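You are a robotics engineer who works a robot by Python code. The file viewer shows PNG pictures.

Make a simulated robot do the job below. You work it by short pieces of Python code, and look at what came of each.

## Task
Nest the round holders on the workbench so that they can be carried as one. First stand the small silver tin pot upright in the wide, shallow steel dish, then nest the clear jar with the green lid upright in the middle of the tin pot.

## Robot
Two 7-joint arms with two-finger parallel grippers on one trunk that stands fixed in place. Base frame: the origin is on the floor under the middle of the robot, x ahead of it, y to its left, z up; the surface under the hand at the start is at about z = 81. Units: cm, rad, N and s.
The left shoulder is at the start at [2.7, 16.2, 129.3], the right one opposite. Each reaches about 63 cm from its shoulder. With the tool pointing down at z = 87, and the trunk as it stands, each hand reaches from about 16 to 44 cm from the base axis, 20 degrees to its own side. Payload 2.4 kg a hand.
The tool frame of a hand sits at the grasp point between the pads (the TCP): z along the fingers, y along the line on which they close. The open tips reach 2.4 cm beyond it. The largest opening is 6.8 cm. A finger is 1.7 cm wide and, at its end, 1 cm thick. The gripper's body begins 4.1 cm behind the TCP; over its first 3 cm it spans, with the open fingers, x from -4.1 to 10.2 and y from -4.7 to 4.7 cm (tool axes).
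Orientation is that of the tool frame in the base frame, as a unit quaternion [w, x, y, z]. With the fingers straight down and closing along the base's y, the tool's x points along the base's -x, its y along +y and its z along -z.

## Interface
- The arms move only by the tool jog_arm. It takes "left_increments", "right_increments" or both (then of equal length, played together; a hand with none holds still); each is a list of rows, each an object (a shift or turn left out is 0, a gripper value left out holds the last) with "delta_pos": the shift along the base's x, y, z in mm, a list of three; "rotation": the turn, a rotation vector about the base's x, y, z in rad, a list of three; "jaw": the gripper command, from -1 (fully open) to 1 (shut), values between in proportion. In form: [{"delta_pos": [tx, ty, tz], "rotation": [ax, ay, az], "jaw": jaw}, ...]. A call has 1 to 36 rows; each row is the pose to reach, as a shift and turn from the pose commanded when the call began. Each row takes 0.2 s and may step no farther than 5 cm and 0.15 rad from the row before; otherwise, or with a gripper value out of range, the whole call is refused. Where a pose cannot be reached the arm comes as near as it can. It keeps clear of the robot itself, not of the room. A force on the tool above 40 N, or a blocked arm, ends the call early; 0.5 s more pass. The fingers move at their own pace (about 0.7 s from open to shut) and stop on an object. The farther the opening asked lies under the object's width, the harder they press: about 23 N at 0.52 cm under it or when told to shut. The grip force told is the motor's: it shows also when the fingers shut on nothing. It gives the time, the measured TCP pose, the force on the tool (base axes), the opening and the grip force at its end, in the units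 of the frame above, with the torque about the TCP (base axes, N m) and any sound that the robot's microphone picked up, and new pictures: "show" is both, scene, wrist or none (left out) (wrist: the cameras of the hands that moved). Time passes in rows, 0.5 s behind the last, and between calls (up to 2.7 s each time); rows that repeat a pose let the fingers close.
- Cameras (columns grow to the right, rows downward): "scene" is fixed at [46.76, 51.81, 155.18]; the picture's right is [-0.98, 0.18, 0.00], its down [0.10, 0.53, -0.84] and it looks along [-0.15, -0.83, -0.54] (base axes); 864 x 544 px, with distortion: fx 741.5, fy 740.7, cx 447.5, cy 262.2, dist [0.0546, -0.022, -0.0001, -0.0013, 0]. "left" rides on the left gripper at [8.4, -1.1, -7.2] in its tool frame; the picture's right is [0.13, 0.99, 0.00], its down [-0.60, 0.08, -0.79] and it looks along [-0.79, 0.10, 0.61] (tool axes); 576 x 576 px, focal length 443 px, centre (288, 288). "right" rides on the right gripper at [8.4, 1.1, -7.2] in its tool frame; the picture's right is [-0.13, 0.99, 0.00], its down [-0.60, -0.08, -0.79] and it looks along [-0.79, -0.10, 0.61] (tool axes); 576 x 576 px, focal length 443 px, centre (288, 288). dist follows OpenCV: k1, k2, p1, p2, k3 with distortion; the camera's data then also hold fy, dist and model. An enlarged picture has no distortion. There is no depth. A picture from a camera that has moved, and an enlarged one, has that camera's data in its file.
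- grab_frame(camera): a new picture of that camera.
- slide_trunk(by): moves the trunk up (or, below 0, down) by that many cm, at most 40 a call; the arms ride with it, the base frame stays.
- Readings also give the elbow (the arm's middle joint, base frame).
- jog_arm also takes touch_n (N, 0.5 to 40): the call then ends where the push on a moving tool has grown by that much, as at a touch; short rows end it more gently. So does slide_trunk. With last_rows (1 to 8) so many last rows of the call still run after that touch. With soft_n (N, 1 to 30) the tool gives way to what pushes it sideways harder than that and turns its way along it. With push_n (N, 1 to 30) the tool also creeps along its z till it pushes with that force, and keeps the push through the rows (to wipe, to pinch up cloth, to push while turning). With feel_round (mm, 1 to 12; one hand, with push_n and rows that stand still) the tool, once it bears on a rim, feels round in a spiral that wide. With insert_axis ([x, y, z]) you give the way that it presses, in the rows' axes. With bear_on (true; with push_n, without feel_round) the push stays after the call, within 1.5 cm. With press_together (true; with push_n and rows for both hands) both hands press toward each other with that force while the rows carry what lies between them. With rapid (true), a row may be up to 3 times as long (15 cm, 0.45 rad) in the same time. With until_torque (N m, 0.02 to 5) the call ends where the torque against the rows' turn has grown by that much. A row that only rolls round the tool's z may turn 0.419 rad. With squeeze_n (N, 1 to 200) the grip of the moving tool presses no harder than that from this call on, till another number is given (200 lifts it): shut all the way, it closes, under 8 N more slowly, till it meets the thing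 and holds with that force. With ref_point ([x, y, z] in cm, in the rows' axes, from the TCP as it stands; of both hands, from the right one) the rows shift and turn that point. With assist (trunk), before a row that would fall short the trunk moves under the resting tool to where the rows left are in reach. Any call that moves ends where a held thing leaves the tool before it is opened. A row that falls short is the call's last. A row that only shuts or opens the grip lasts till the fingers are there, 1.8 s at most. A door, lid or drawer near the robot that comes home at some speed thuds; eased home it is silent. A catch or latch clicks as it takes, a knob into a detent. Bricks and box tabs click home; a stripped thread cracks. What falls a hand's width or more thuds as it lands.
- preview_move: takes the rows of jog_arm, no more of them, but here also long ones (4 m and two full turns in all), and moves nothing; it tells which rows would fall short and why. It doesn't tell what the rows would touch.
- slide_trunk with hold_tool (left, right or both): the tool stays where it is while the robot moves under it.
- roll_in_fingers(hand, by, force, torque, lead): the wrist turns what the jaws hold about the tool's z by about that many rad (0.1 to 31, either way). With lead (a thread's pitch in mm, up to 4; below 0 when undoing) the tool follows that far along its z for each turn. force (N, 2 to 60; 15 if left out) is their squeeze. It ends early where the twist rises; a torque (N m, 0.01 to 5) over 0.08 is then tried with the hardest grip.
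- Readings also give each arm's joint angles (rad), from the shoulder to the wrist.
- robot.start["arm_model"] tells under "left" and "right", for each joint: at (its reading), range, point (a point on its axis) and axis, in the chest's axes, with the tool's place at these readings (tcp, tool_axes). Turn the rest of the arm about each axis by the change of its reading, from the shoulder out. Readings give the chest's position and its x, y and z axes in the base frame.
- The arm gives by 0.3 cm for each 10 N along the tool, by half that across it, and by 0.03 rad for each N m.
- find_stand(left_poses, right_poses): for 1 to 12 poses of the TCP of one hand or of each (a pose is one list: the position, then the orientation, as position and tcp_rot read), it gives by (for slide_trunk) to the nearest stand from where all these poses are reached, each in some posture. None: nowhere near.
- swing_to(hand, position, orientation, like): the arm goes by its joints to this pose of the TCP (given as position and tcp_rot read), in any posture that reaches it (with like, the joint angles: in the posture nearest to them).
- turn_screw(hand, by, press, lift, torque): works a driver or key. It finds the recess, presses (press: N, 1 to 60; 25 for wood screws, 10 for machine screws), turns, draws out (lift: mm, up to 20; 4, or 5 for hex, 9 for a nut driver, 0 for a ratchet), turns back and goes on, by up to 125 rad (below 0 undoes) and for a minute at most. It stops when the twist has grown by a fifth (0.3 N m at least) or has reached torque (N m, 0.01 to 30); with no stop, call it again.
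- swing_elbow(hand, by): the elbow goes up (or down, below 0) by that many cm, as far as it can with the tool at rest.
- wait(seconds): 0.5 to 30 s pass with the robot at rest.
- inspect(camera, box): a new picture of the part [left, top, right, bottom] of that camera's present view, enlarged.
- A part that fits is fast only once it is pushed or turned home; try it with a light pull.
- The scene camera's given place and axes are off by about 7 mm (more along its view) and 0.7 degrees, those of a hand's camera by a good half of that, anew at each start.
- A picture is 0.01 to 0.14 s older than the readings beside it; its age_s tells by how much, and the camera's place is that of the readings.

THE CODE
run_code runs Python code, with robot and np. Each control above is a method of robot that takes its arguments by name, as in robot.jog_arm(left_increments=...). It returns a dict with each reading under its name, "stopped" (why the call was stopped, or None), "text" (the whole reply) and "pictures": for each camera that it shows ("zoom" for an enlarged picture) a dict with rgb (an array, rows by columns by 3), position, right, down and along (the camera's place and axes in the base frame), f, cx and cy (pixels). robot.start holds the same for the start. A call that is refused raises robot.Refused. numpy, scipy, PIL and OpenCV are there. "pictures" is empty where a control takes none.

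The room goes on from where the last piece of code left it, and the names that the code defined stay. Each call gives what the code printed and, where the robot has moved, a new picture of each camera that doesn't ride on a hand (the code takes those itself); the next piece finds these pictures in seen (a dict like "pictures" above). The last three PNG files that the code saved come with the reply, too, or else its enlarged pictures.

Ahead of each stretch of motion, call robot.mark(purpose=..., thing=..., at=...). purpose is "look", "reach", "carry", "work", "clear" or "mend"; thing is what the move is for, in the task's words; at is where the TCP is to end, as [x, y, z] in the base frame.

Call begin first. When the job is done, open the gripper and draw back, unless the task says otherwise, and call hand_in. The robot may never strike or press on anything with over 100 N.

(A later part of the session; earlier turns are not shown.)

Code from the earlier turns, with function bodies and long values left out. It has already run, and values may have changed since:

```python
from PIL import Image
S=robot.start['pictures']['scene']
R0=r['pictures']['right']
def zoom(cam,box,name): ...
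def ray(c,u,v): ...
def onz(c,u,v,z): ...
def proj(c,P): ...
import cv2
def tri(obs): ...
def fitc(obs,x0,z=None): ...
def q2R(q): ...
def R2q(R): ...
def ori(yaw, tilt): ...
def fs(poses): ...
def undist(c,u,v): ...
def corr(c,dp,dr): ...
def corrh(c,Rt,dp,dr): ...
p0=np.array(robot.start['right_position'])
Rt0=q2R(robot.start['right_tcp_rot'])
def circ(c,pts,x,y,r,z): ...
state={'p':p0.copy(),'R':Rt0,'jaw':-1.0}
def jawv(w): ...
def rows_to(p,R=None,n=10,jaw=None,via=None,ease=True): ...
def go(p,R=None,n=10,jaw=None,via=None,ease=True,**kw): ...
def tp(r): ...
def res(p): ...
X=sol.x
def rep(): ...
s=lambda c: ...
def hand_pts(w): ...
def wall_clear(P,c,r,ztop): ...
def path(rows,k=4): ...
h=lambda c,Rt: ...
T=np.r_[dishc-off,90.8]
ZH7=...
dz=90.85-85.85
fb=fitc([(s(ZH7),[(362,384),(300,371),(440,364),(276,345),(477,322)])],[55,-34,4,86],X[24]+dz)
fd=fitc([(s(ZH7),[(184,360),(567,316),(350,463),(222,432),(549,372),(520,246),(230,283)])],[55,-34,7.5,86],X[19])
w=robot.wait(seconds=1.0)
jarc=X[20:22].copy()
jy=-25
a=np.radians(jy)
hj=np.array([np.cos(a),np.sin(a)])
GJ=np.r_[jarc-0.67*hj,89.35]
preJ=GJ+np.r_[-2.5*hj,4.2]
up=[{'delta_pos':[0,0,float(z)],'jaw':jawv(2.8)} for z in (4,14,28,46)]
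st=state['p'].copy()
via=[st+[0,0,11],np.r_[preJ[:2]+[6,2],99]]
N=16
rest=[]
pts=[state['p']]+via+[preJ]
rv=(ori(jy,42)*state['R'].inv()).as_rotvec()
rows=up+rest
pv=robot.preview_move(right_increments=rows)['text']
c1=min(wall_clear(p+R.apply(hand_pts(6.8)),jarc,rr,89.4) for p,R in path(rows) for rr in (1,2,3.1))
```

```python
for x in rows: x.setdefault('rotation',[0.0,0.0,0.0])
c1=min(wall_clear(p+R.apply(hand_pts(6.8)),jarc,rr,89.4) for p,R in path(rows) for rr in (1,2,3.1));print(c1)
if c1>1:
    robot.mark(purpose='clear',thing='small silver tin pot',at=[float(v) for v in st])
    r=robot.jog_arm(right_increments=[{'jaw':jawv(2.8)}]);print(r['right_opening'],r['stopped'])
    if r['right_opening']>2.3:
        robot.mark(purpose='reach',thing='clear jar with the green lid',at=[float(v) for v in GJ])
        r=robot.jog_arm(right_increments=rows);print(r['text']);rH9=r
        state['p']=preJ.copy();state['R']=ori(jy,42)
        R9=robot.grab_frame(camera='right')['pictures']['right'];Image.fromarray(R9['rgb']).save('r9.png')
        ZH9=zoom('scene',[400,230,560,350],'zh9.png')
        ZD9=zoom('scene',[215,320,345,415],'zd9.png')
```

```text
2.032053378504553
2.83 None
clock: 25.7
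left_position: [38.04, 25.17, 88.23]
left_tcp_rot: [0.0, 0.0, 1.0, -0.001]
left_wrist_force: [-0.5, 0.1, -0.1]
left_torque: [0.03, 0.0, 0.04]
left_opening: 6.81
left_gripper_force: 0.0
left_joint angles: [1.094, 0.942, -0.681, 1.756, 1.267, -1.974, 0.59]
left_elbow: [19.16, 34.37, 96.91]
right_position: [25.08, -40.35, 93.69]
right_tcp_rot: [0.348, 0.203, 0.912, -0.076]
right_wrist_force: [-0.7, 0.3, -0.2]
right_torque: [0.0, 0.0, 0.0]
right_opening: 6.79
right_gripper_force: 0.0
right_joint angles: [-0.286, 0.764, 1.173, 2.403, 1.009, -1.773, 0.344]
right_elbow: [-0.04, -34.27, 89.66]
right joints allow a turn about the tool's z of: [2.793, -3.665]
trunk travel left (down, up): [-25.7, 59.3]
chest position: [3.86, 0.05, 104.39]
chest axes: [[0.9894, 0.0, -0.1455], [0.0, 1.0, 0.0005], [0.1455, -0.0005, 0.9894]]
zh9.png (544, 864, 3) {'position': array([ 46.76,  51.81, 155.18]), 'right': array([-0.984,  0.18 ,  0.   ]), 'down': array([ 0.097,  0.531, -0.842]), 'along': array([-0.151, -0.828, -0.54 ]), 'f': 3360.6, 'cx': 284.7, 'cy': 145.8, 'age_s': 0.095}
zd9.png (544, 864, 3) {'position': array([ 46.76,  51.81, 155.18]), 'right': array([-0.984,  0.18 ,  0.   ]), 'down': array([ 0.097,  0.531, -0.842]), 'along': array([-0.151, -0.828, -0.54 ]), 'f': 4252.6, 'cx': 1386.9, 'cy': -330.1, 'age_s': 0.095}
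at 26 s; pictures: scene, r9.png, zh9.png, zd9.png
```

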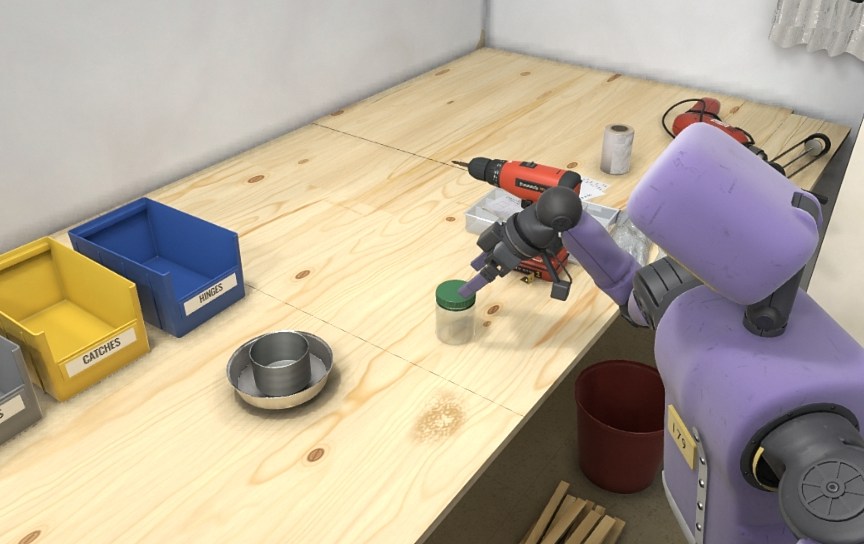

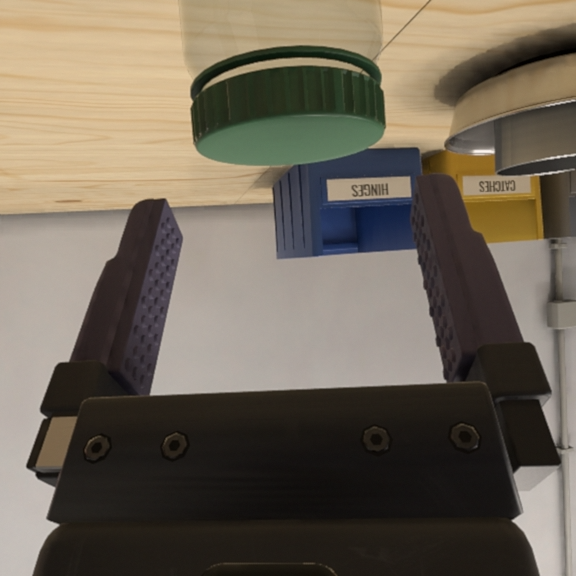

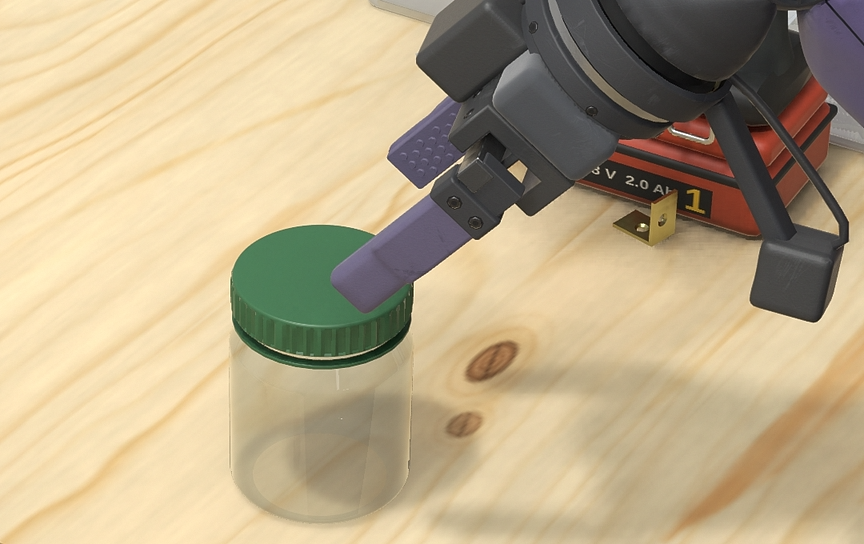

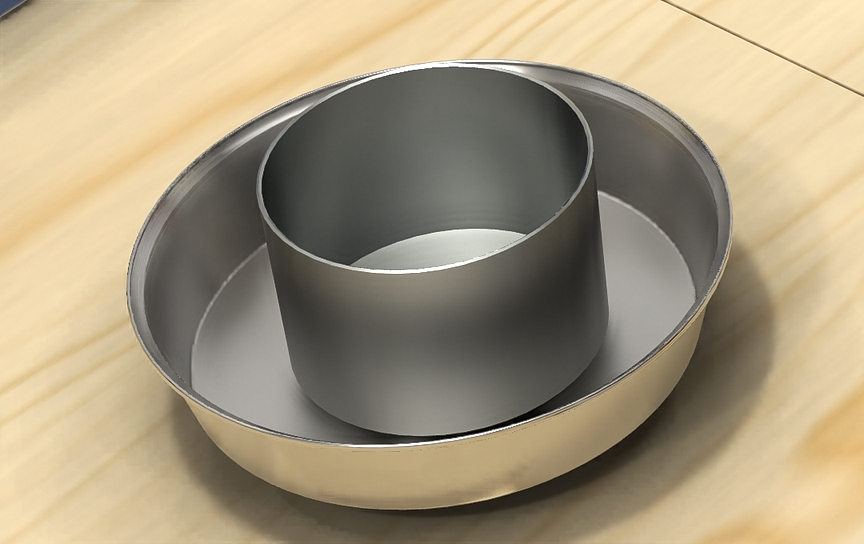

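```python
RZ9=zoom('right',[140,10,450,320],'rz9.png')
Rt9=q2R(rH9['right_tcp_rot'])
camoff=Rt0.inv().apply(R0['position']-p0);print(camoff)
p9=RZ9['position']-Rt9.apply([8.4,1.1,-7.2]);print(p9)
pv=robot.preview_move(right_increments=rows_to(GJ,n=6));print({k:v for k,v in pv.items()})
for t in [(0.85,-3.4,2.4),(-0.85,-3.4,2.4),(0.85,3.4,2.4),(-0.85,3.4,2.4)]:
    print(t,proj(h(RZ9,Rt9),p9+Rt9.apply(t)).round(0),proj(s(ZH9),p9+Rt9.apply(t)).round(0))
im=RZ9['rgb'].copy()
th=np.linspace(0,2*np.pi,60)
def ring(c,r,z): return np.c_[c[0]+r*np.cos(th),c[1]+r*np.sin(th),np.full_like(th,z)]
for u,v in proj(h(RZ9,Rt9),ring(jarc,X[22],X[23])): cv2.circle(im,(int(round(u)),int(round(v))),1,(255,0,0),-1)
Image.fromarray(im).save('rz9o.png')
for u,v in [(620,310),(525,415),(420,540)]: print(onz(s(S),*undist(S,u,v),80.9))
```

```text
rz9.png (576, 576, 3) {'position': array([ 15.53, -34.54,  93.4 ]), 'right': array([0.507, 0.858, 0.088]), 'down': array([-0.105, -0.04 ,  0.994]), 'along': array([ 0.856, -0.513,  0.07 ]), 'f': 823.2, 'cx': 275.0, 'cy': 516.5, 'age_s': 0.015}
[ 8.305  1.2   -7.243]
[ 25.086 -40.219  93.616]
{'stopped': None, 'text': 'every row is in reach', 'every row is in reach': '', 'pictures': {}}
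(0.85, -3.4, 2.4) [[ 61. 354.]] [[416. 189.]]
(-0.85, -3.4, 2.4) [[ 93. 430.]] [[381. 156.]]
(0.85, 3.4, 2.4) [[510. 313.]] [[369. 298.]]
(-0.85, 3.4, 2.4) [[499. 397.]] [[332. 263.]]
[ -0.682 -43.715  80.9  ]
[ 21.74  -22.101  80.9  ]
[39.198 -4.338 80.9  ]
at 26 s; pictures: scene, rz9.png, rz9o.png
```

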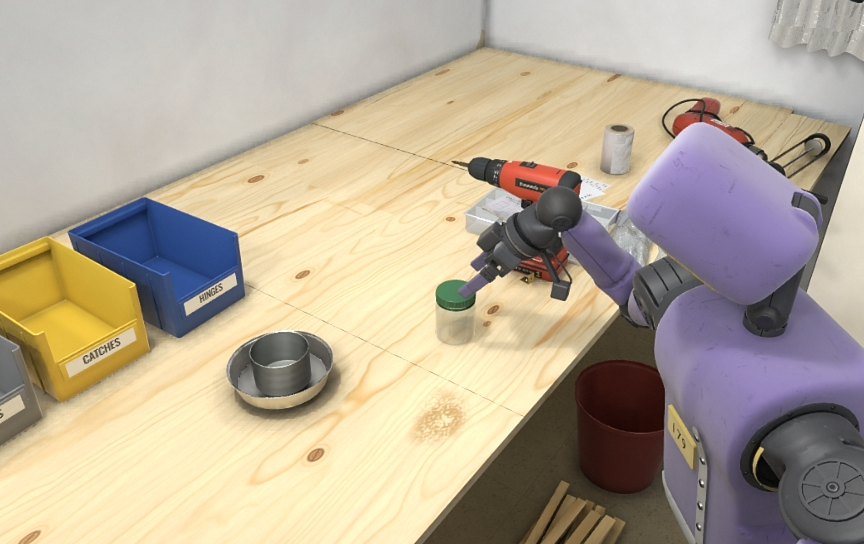

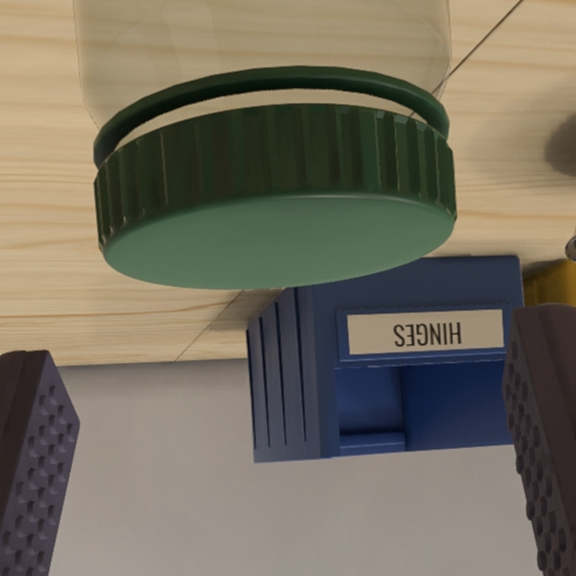

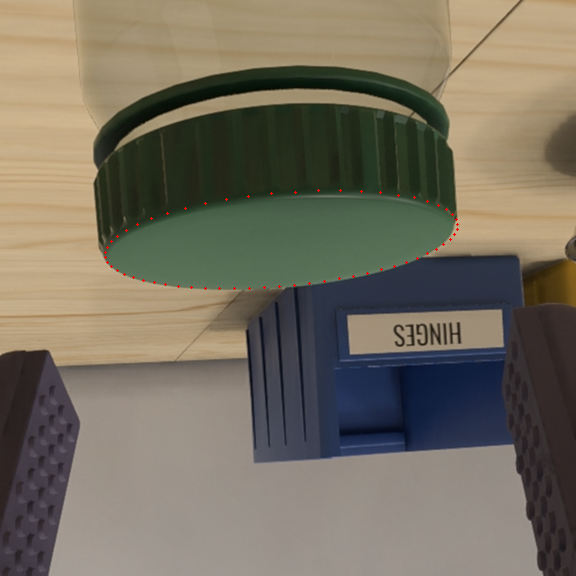

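```python
state['p']=p9.copy()
robot.mark(purpose='reach',thing='clear jar with the green lid',at=[float(v) for v in GJ])
r=go(GJ,n=8,touch_n=6);rH10=r
R10=robot.grab_frame(camera='right')['pictures']['right'];Image.fromarray(R10['rgb']).save('r10.png')
ZH10=zoom('scene',[400,230,560,350],'zh10.png')
```

```text
clock: 28.9
left_position: [38.04, 25.18, 88.23]
left_tcp_rot: [0.0, 0.0, 1.0, 0.0]
left_wrist_force: [-0.1, -0.4, -0.6]
left_torque: [-0.03, 0.01, 0.02]
left_opening: 6.81
left_gripper_force: 0.0
left_joint angles: [1.093, 0.942, -0.681, 1.756, 1.267, -1.974, 0.592]
left_elbow: [19.16, 34.37, 96.91]
right_position: [27.59, -41.6, 89.3]
right_tcp_rot: [0.348, 0.203, 0.912, -0.076]
right_wrist_force: [0.4, -0.9, -0.4]
right_torque: [-0.01, 0.01, -0.03]
right_opening: 6.79
right_gripper_force: 0.1
right_joint angles: [-0.295, 0.714, 0.986, 2.283, 0.855, -1.574, 0.284]
right_elbow: [-0.19, -33.7, 88.46]
right joints allow a turn about the tool's z of: [3.316, -3.665]
trunk travel left (down, up): [-25.7, 59.3]
chest position: [3.87, 0.05, 104.39]
chest axes: [[0.9893, 0.0001, -0.1457], [0.0, 1.0, 0.0005], [0.1457, -0.0005, 0.9893]]
zh10.png (544, 864, 3) {'position': array([ 46.76,  51.81, 155.18]), 'right': array([-0.984,  0.18 ,  0.   ]), 'down': array([ 0.097,  0.531, -0.842]), 'along': array([-0.151, -0.828, -0.54 ]), 'f': 3360.6, 'cx': 284.7, 'cy': 145.8, 'age_s': 0.093}
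at 29 s; pictures: scene, r10.png, zh10.png
```

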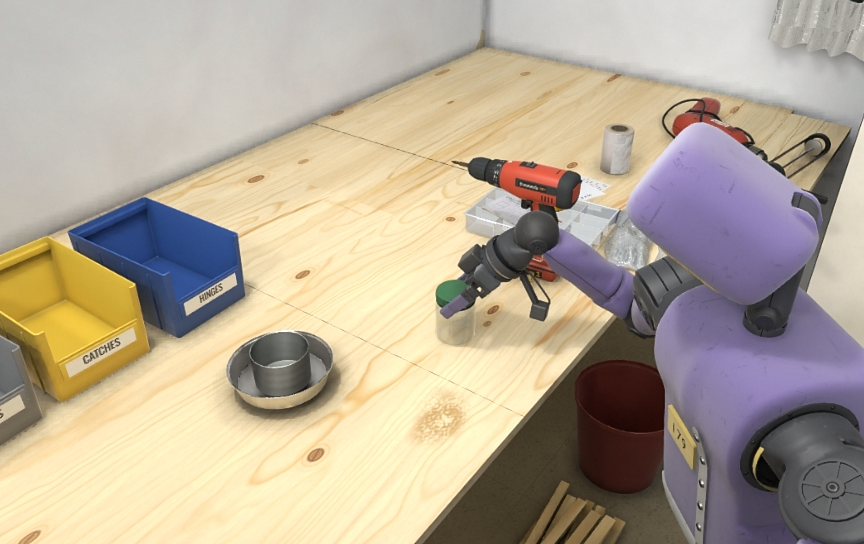

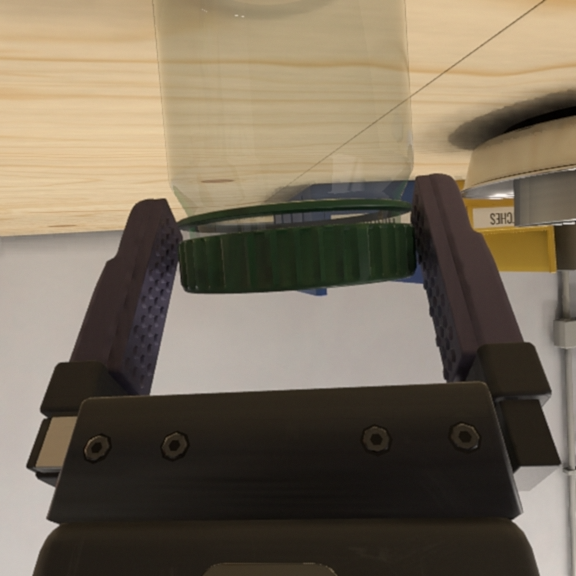

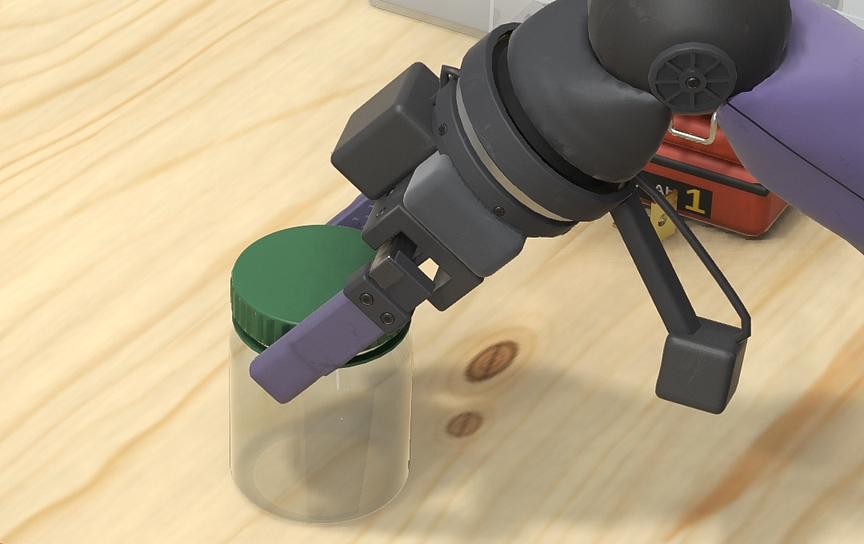

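```python
r=robot.jog_arm(right_increments=[{'jaw':1.0}]);print(r['text']);rH11=r
R11=robot.grab_frame(camera='right')['pictures']['right'];Image.fromarray(R11['rgb']).save('r11.png')
ZH11=zoom('scene',[400,230,560,350],'zh11.png')
potD=[(256,190),(595,148),(450,63),(390,273),(290,246),(560,212),(320,104),(550,88)]
for z in(87.4,87.6,87.75): print(z,fitc([(s(ZD9),potD)],[55,-34,4,87],z))
Rt11=q2R(r['right_tcp_rot']);p11=R11['position']-Rt11.apply([8.4,1.1,-7.2]);print(p11)
```

```text
clock: 29.9
left_position: [38.04, 25.17, 88.23]
left_tcp_rot: [0.0, 0.0, 1.0, 0.0]
left_wrist_force: [0.0, -0.3, -0.4]
left_mean force: [-0.34, -0.09, -0.04]
left_torque: [-0.01, -0.01, 0.0]
left_opening: 6.81
left_gripper_force: 0.1
left_joint angles: [1.093, 0.942, -0.681, 1.756, 1.267, -1.976, 0.592]
left_elbow: [19.16, 34.37, 96.91]
right_position: [27.56, -41.56, 89.33]
right_tcp_rot: [0.35, 0.204, 0.911, -0.076]
right_wrist_force: [0.8, -0.4, 0.6]
right_mean force: [-0.28, -0.21, -0.37]
right_torque: [0.0, -0.02, -0.01]
right_opening: 6.11
right_gripper_force: 23.0
right_joint angles: [-0.295, 0.709, 0.99, 2.288, 0.855, -1.571, 0.284]
right_elbow: [-0.58, -33.33, 88.53]
right joints allow a turn about the tool's z of: [3.316, -3.665]
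trunk travel left (down, up): [-25.7, 59.3]
chest position: [3.87, 0.05, 104.39]
chest axes: [[0.9893, 0.0001, -0.1456], [0.0, 1.0, 0.0005], [0.1456, -0.0005, 0.9893]]
zh11.png (544, 864, 3) {'position': array([ 46.76,  51.81, 155.18]), 'right': array([-0.984,  0.18 ,  0.   ]), 'down': array([ 0.097,  0.531, -0.842]), 'along': array([-0.151, -0.828, -0.54 ]), 'f': 3360.6, 'cx': 284.7, 'cy': 145.8, 'age_s': 0.045}
87.4 (array([ 55.05, -34.2 ,   4.08]), np.float64(0.12))
87.6 (array([ 55.02, -33.95,   4.06]), np.float64(0.12))
87.75 (array([ 55.  , -33.76,   4.05]), np.float64(0.12))
[ 27.604 -41.577  89.261]
at 30 s; pictures: scene, r11.png, zh11.png
```

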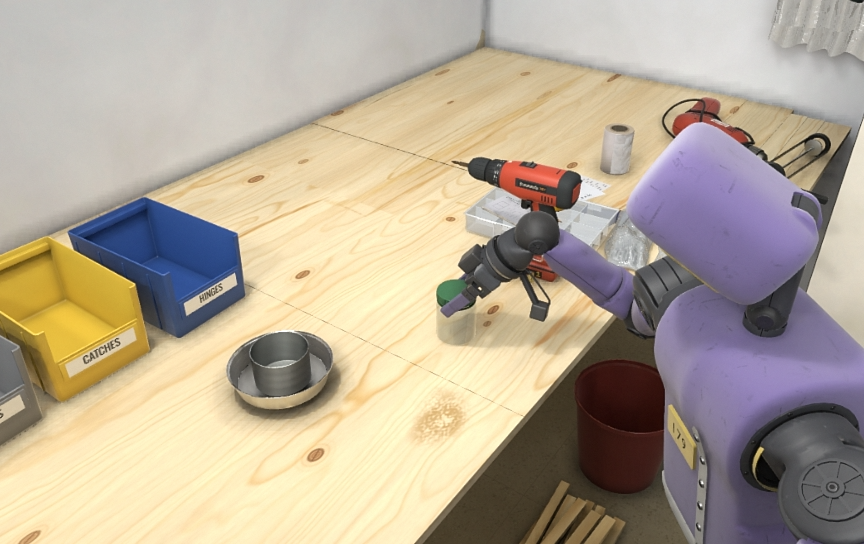

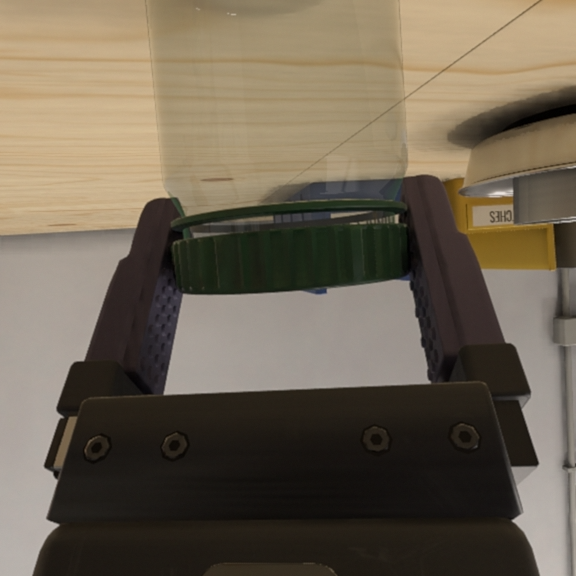

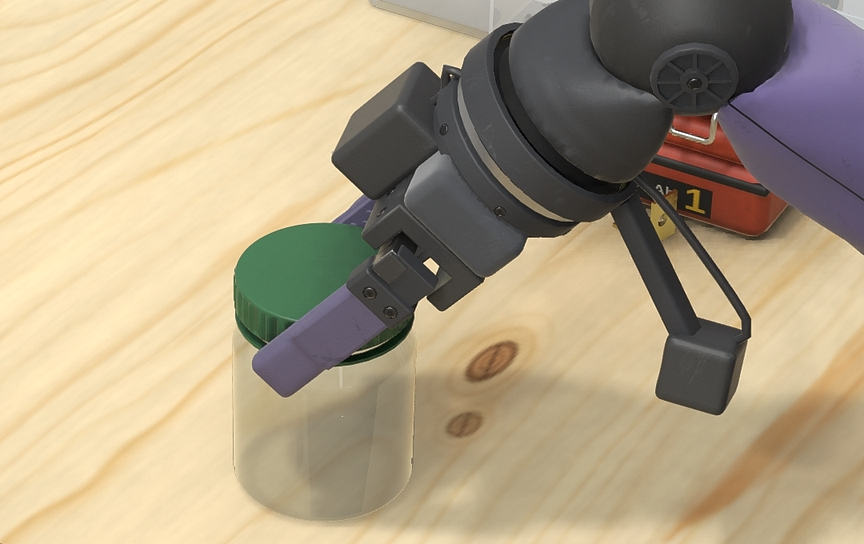

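```python
state['p']=np.array([27.58,-41.55,89.3])
pc=np.array([55.1,-34.1])
TJ=np.r_[pc-0.55*hj,97.2]
st=state['p']
via=[np.r_[st[:2],98],np.r_[(st[:2]+TJ[:2])/2,100.5],np.r_[TJ[:2],100]]
rows=rows_to(TJ,n=17,via=via)
for p,R in path(rows,1): print((p).round(1),round(np.linalg.norm(p[:2]+0.55*hj-pc),1),round(p[2]-8.4-87.7,1))
pv=robot.preview_move(right_increments=rows)['text'];print(pv)
if 'every row' in pv:
    robot.mark(purpose='carry',thing='clear jar with the green lid',at=[float(TJ[0]),float(TJ[1]),90.9])
    r=go(TJ,n=17,via=via);rH12=r
    R12=robot.grab_frame(camera='right')['pictures']['right'];Image.fromarray(R12['rgb']).save('r12.png')
    ZH12=zoom('scene',[190,270,390,415],'zh12.png')
```

```text
[ 27.6 -41.5  89.6] 28.1 -6.5
[ 27.7 -41.5  90.6] 28.0 -5.5
[ 28.1 -41.4  91.9] 27.6 -4.2
[ 29.  -41.1  93.5] 26.6 -2.6
[ 30.6 -40.7  95.1] 24.9 -1.0
[ 32.9 -40.   96.5] 22.5 0.4
[ 35.9 -39.2  97.7] 19.4 1.6
[ 39.3 -38.2  98.5] 15.9 2.4
[ 42.9 -37.2  99.1] 12.2 3.0
[ 46.3 -36.2  99.3] 8.7 3.2
[ 49.2 -35.4  99.2] 5.6 3.1
[ 51.6 -34.7  98.9] 3.2 2.8
[ 53.2 -34.3  98.5] 1.5 2.4
[ 54.1 -34.   98. ] 0.5 1.9
[ 54.5 -33.9  97.6] 0.1 1.5
[ 54.6 -33.9  97.3] 0.0 1.2
[ 54.6 -33.9  97.2] 0.0 1.1
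every row is in reach
clock: 34.1
left_position: [38.07, 25.21, 88.22]
left_tcp_rot: [0.0, 0.0, 1.0, -0.001]
left_wrist_force: [0.3, 1.0, 1.4]
left_torque: [-0.02, 0.02, -0.05]
left_opening: 6.81
left_gripper_force: 0.1
left_joint angles: [1.093, 0.948, -0.677, 1.766, 1.272, -1.976, 0.597]
left_elbow: [19.08, 34.8, 97.04]
right_position: [54.67, -33.95, 97.13]
right_tcp_rot: [0.351, 0.203, 0.911, -0.079]
right_wrist_force: [0.0, 0.7, -1.3]
right_torque: [0.01, 0.02, 0.01]
right_opening: 6.11
right_gripper_force: 22.5
right_joint angles: [-0.801, 2.421, 0.628, 1.194, 1.609, -0.782, 0.92]
right_elbow: [22.25, -30.74, 113.63]
right joints allow a turn about the tool's z of: [2.094, -3.84]
trunk travel left (down, up): [-25.7, 59.3]
chest position: [4.2, 0.04, 104.37]
chest axes: [[0.989, 0.0, -0.1479], [0.0, 1.0, 0.0001], [0.1479, -0.0001, 0.989]]
zh12.png (544, 864, 3) {'position': array([ 46.76,  51.81, 155.18]), 'right': array([-0.984,  0.18 ,  0.   ]), 'down': array([ 0.097,  0.531, -0.842]), 'along': array([-0.151, -0.828, -0.54 ]), 'f': 2785.8, 'cx': 1019.7, 'cy': -29.2, 'age_s': 0.066}
at 34 s; pictures: scene, r12.png, zh12.png
```

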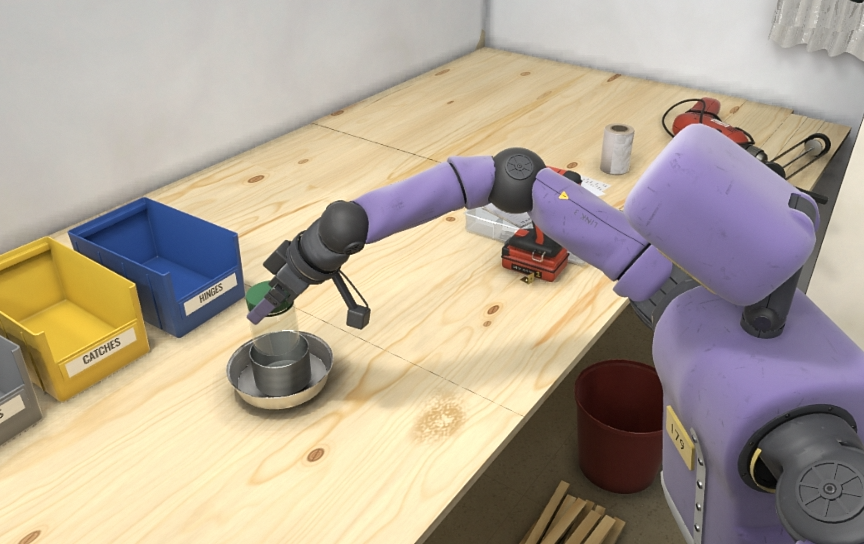

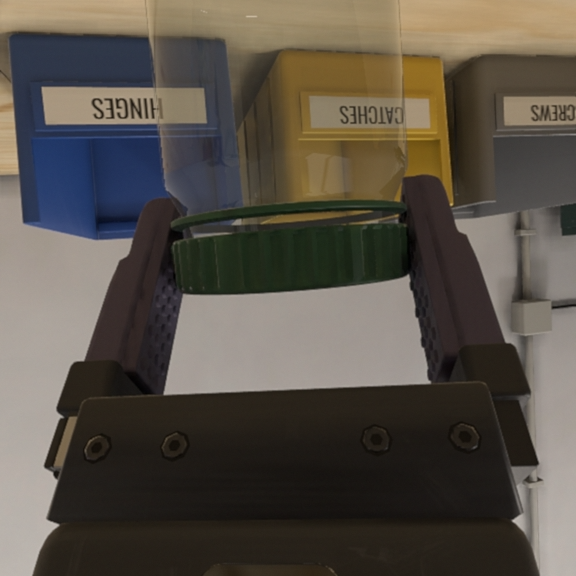

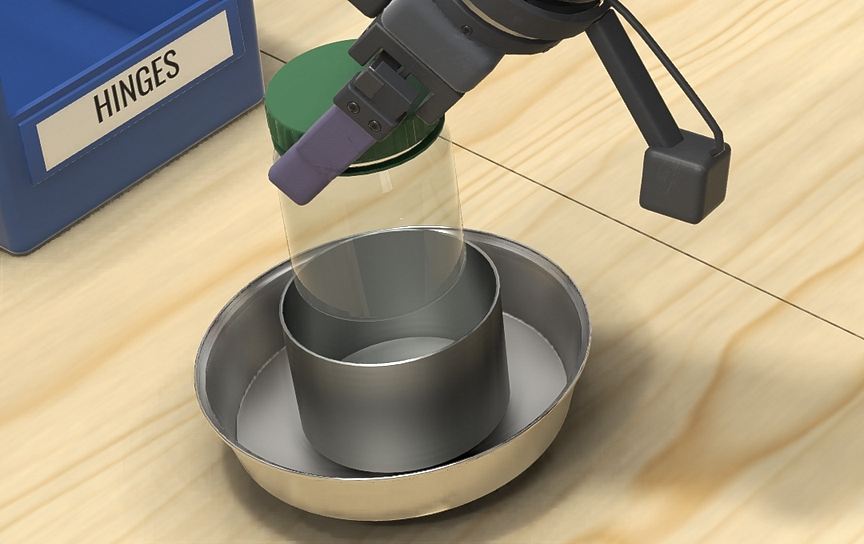

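```python
ZJ=zoom('scene',[230,310,335,385],'zj.png')
print('R9',fitc([(s(ZD9),potD),(h(R9,Rt9),[(495,170),(530,175),(570,171)])],[55,-34,4,87.6]))
for z in(87.4,87.6,87.8):
    c=fitc([(s(ZD9),potD)],[55,-34,4,87],z)[0]
    for cam,Rt in((R9,Rt9),(R11,Rt11)):
        uv=proj(h(cam,Rt),ring(c,4.075,z));print(z,c,uv[uv[:,0].argmin()].round(1),uv[uv[:,1].argmax()].round(1))
A=cv2.resize(R9['rgb'][110:206,480:576],None,fx=5,fy=5,interpolation=cv2.INTER_CUBIC)
B=cv2.resize(R11['rgb'][160:256,480:576],None,fx=5,fy=5,interpolation=cv2.INTER_CUBIC)
Image.fromarray(np.hstack([A,B])).save('ab.png')
Rt12=q2R(rH12['right_tcp_rot']);p12=R12['position']-Rt12.apply([8.4,1.1,-7.2]);print(p12)
im=ZJ['rgb'].copy()
for u,v in proj(s(ZJ),ring(p12[:2]+0.55*hj,X[26],88.73)): cv2.circle(im,(int(round(u)),int(round(v))),1,(255,0,0),-1)
for u,v in proj(s(ZJ),ring([55.02,-33.95],4.075,87.6)): cv2.circle(im,(int(round(u)),int(round(v))),1,(0,0,255),-1)
Image.fromarray(im).save('zjo.png')
```

```text
zj.png (544, 864, 3) {'position': array([ 46.76,  51.81, 155.18]), 'right': array([-0.984,  0.18 ,  0.   ]), 'down': array([ 0.097,  0.531, -0.842]), 'along': array([-0.151, -0.828, -0.54 ]), 'f': 5381.4, 'cx': 1623.3, 'cy': -345.8, 'age_s': 0.066}
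R9 (array([ 54.99, -33.79,   4.15,  87.76]), np.float64(0.55))
87.4 [ 55.05 -34.2    4.08] [489.8 170.1] [502.7 173.2]
87.4 [ 55.05 -34.2    4.08] [509.4 220.4] [513.2 220.6]
87.6 [ 55.02 -33.95   4.06] [493.4 172.1] [506. 175.]
87.6 [ 55.02 -33.95   4.06] [513.3 222.7] [515.  222.9]
87.8 [ 55.   -33.7    4.05] [496.9 174. ] [509.4 176.9]
87.8 [ 55.   -33.7    4.05] [517.1 225. ] [518.8 225.1]
[ 54.773 -33.866  97.093]
at 34 s; pictures: zj.png, ab.png, zjo.png
```

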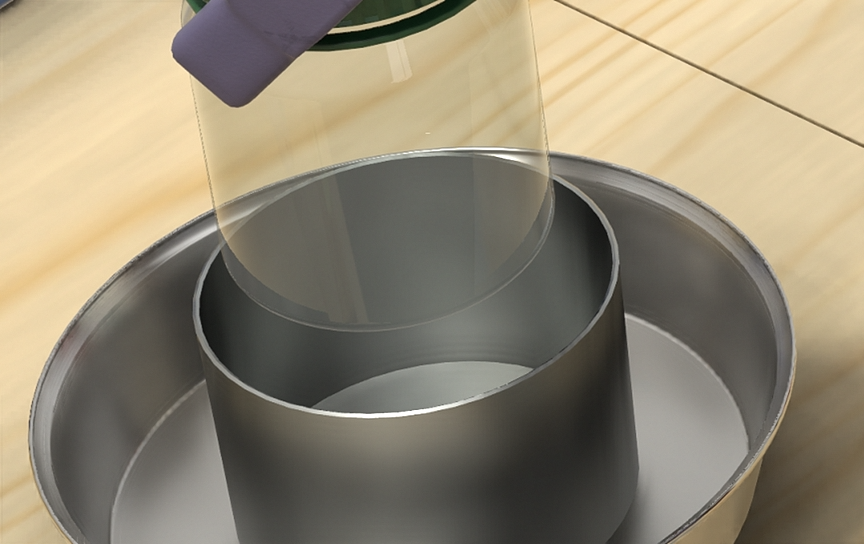

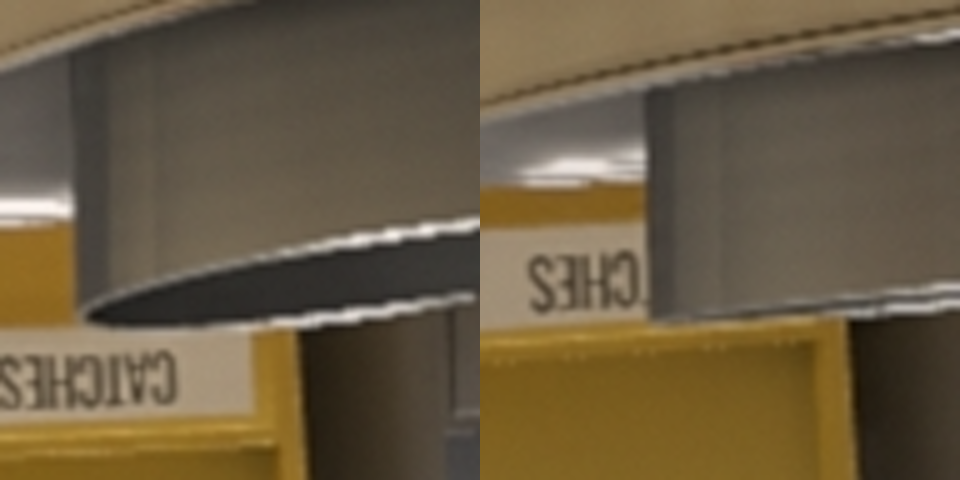

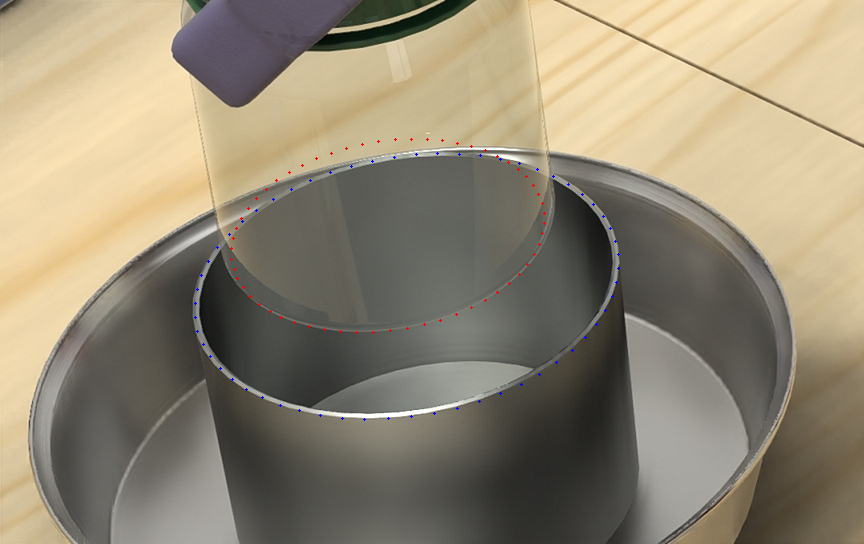

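```python
N=16;rows=[]
zs=np.r_[np.linspace(0,-54,13)[1:],np.linspace(-54,-70,7)[1:]]
for i,z in enumerate(zs):
    k=min(1,(i+1)/2)
    rows.append({'delta_pos':[-2.4*k,1.6*k,float(z)]})
robot.mark(purpose='carry',thing='clear jar with the green lid',at=[54.45,-33.75,90.9])
r=robot.jog_arm(right_increments=rows,touch_n=3);print(r['text']);rH13=r
state['p']=np.array(r['right_position'])
R13=robot.grab_frame(camera='right')['pictures']['right'];Image.fromarray(R13['rgb']).save('r13.png')
ZH13=zoom('scene',[210,295,370,415],'zh13.png')
```

```text
clock: 37.9
left_position: [38.07, 25.21, 88.22]
left_tcp_rot: [0.0, 0.0, 1.0, -0.001]
left_wrist_force: [-0.6, 0.2, -1.5]
left_torque: [-0.02, 0.0, 0.0]
left_opening: 6.81
left_gripper_force: 0.0
left_joint angles: [1.093, 0.948, -0.677, 1.766, 1.272, -1.976, 0.597]
left_elbow: [19.08, 34.8, 97.04]
right_position: [54.57, -33.79, 91.09]
right_tcp_rot: [0.351, 0.204, 0.911, -0.079]
right_wrist_force: [0.9, -0.5, -0.4]
right_torque: [-0.01, -0.04, 0.01]
right_opening: 6.11
right_gripper_force: 22.8
right_joint angles: [-0.916, 2.424, 0.567, 1.244, 1.466, -0.641, 1.114]
right_elbow: [23.13, -30.88, 111.22]
right joints allow a turn about the tool's z of: [1.92, -4.014]
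trunk travel left (down, up): [-25.7, 59.3]
chest position: [4.19, 0.04, 104.36]
chest axes: [[0.989, 0.0, -0.1479], [0.0, 1.0, 0.0001], [0.1479, -0.0001, 0.989]]
stopped in row 17 (right hand): the force on the tool changed by as much as was asked; the commanded pose now lies on the row's line, as far along as the tool got
zh13.png (544, 864, 3) {'position': array([ 46.76,  51.81, 155.18]), 'right': array([-0.984,  0.18 ,  0.   ]), 'down': array([ 0.097,  0.531, -0.842]), 'along': array([-0.151, -0.828, -0.54 ]), 'f': 3365.2, 'cx': 1142.5, 'cy': -148.1, 'age_s': 0.039}
at 38 s; pictures: scene, r13.png, zh13.png
```

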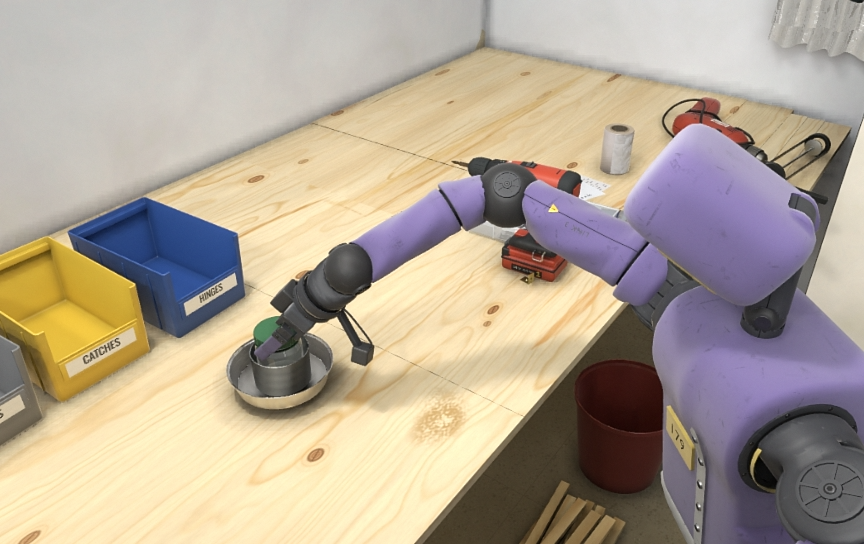

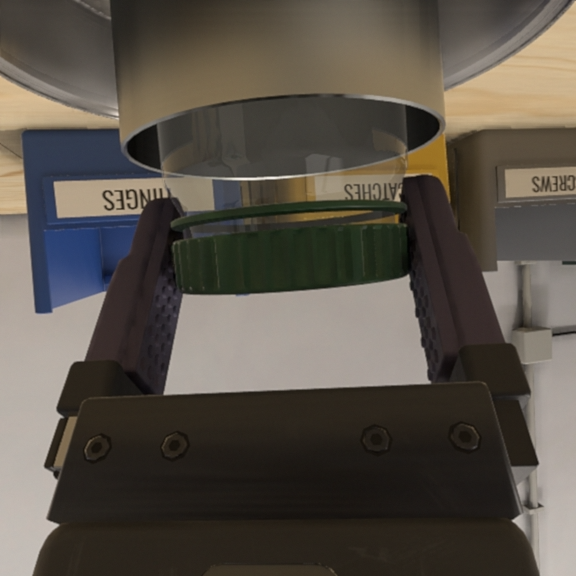

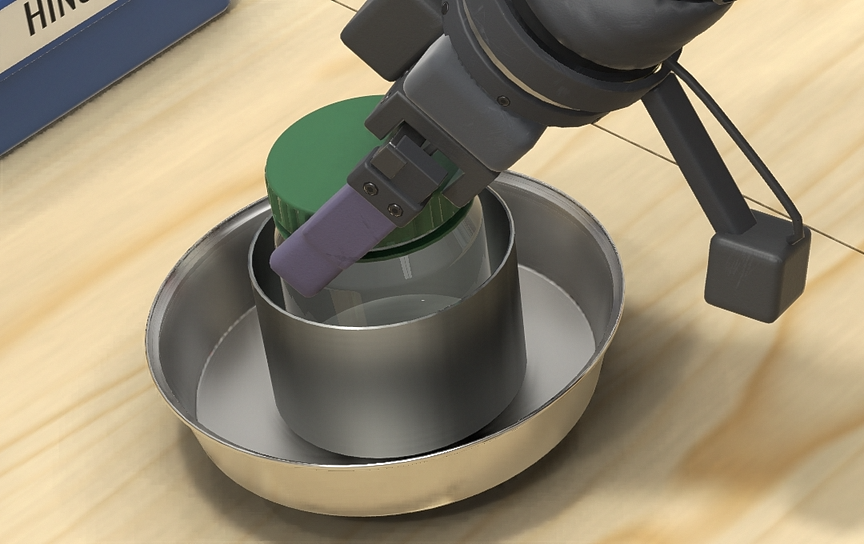

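```python
end=state['p']+np.r_[-10*hj,11]
via=[state['p']+np.r_[-2.5*hj,6]]
pv=robot.preview_move(right_increments=rows_to(end,n=9,via=via))['text'];print(pv)
robot.mark(purpose='clear',thing='clear jar with the green lid',at=[float(v) for v in end])
r=robot.jog_arm(right_increments=[{'jaw':-1.0}]);print(r['right_opening'],r['stopped'],r['right_position'])
if r['right_opening']>6.7 and 'every row' in pv:
    r=go(end,n=9,via=via)
R14=robot.grab_frame(camera='right')['pictures']['right'];Image.fromarray(R14['rgb']).save('r14.png')
ZF=zoom('scene',[210,305,360,415],'zf.png')
SF=robot.grab_frame(camera='scene')['pictures']['scene']
Image.fromarray(np.vstack([S['rgb'][100:320,400:760],SF['rgb'][100:320,400:760]])).resize((720,880)).save('cmp.png')
```

```text
every row is in reach
6.81 None [54.41, -33.72, 91.15]
clock: 40.7
left_position: [38.07, 25.21, 88.21]
left_tcp_rot: [0.0, 0.0, 1.0, -0.001]
left_wrist_force: [-0.3, -0.4, 0.3]
left_torque: [0.03, -0.01, -0.01]
left_opening: 6.81
left_gripper_force: 0.0
left_joint angles: [1.093, 0.946, -0.679, 1.763, 1.271, -1.976, 0.595]
left_elbow: [19.41, 34.61, 96.97]
right_position: [45.46, -29.42, 102.16]
right_tcp_rot: [0.351, 0.204, 0.911, -0.079]
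right_wrist_force: [-0.2, -0.1, 1.0]
right_torque: [0.03, 0.01, 0.02]
right_opening: 6.81
right_gripper_force: 0.2
right_joint angles: [-0.314, 2.262, 0.501, 1.829, 1.445, -1.021, 1.241]
right_elbow: [14.66, -33.79, 117.65]
right joints allow a turn about the tool's z of: [1.745, -4.189]
trunk travel left (down, up): [-25.7, 59.3]
chest position: [3.96, -0.05, 104.32]
chest axes: [[0.9891, 0.0, -0.1473], [0.0, 1.0, 0.0001], [0.1473, -0.0001, 0.9891]]
zf.png (544, 864, 3) {'position': array([ 46.76,  51.81, 155.18]), 'right': array([-0.984,  0.18 ,  0.   ]), 'down': array([ 0.097,  0.531, -0.842]), 'along': array([-0.151, -0.828, -0.54 ]), 'f': 3671.1, 'cx': 1231.7, 'cy': -211.0, 'age_s': 0.067}
at 41 s; pictures: scene, r14.png, zf.png, cmp.png
```

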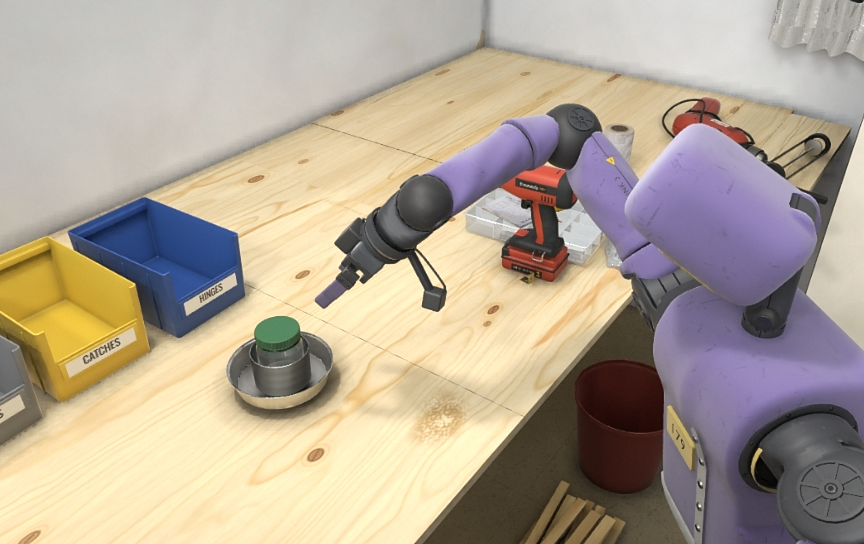

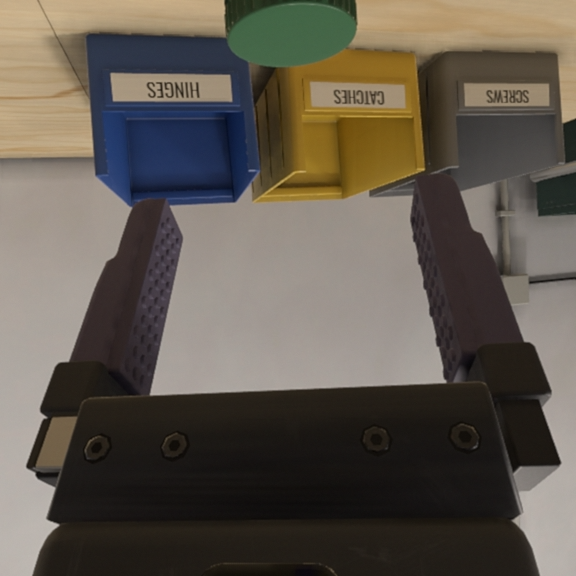

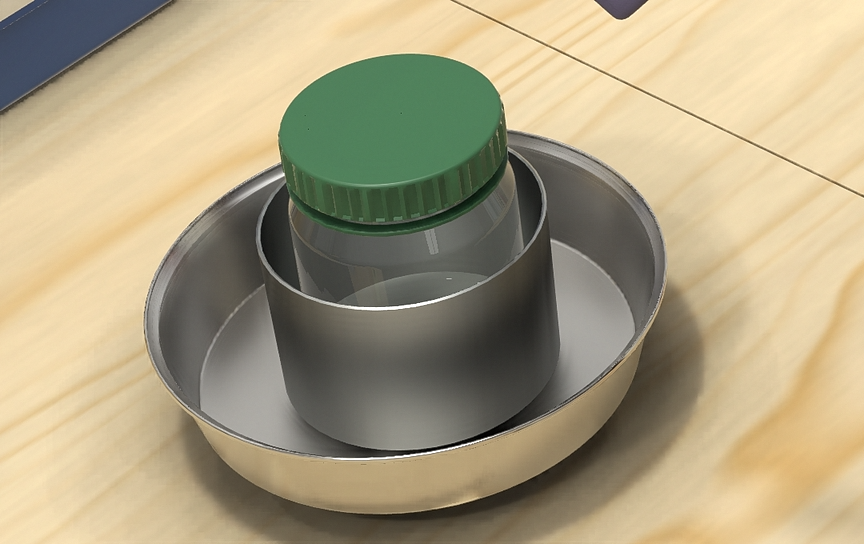

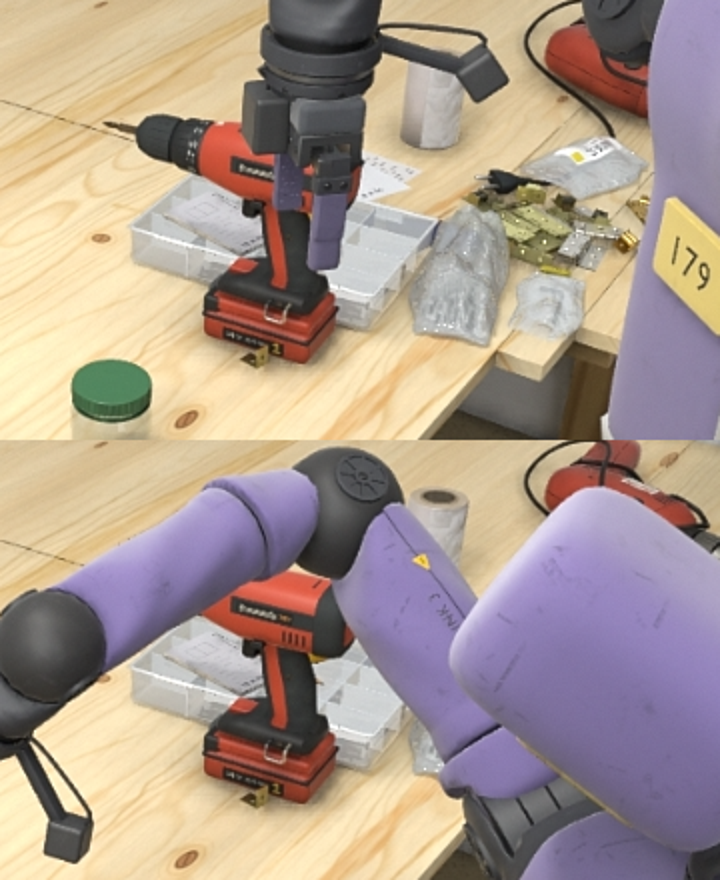

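```python
Rt14=q2R(r['right_tcp_rot'])
print('lid',fitc([(s(ZF),[(279,133),(503,108),(410,54),(372,188)]),(h(R14,Rt14),[(227,40),(356,29),(285,67),(297,3)])],[55,-34,3,91]))
print('pot',fitc([(s(ZF),[(256,236),(548,200),(380,310),(290,288),(510,262)])],[55,-34,4,87],87.68))
print('dish',fitc([(s(ZF),[(144,325),(667,267),(365,459),(195,418),(640,345),(580,153),(220,195)])],[55,-34,7,85],X[19]))
```

```text
lid (array([ 54.97, -33.88,   3.07,  91.27]), np.float64(0.11))
pot (array([ 55.04, -33.96,   4.1 ]), np.float64(0.09))
dish (array([ 55.16, -34.28,   7.49]), np.float64(0.1))
at 41 s; pictures: none, as the robot has not moved
```

Request:
hand_in()

```text
Handed in.
```

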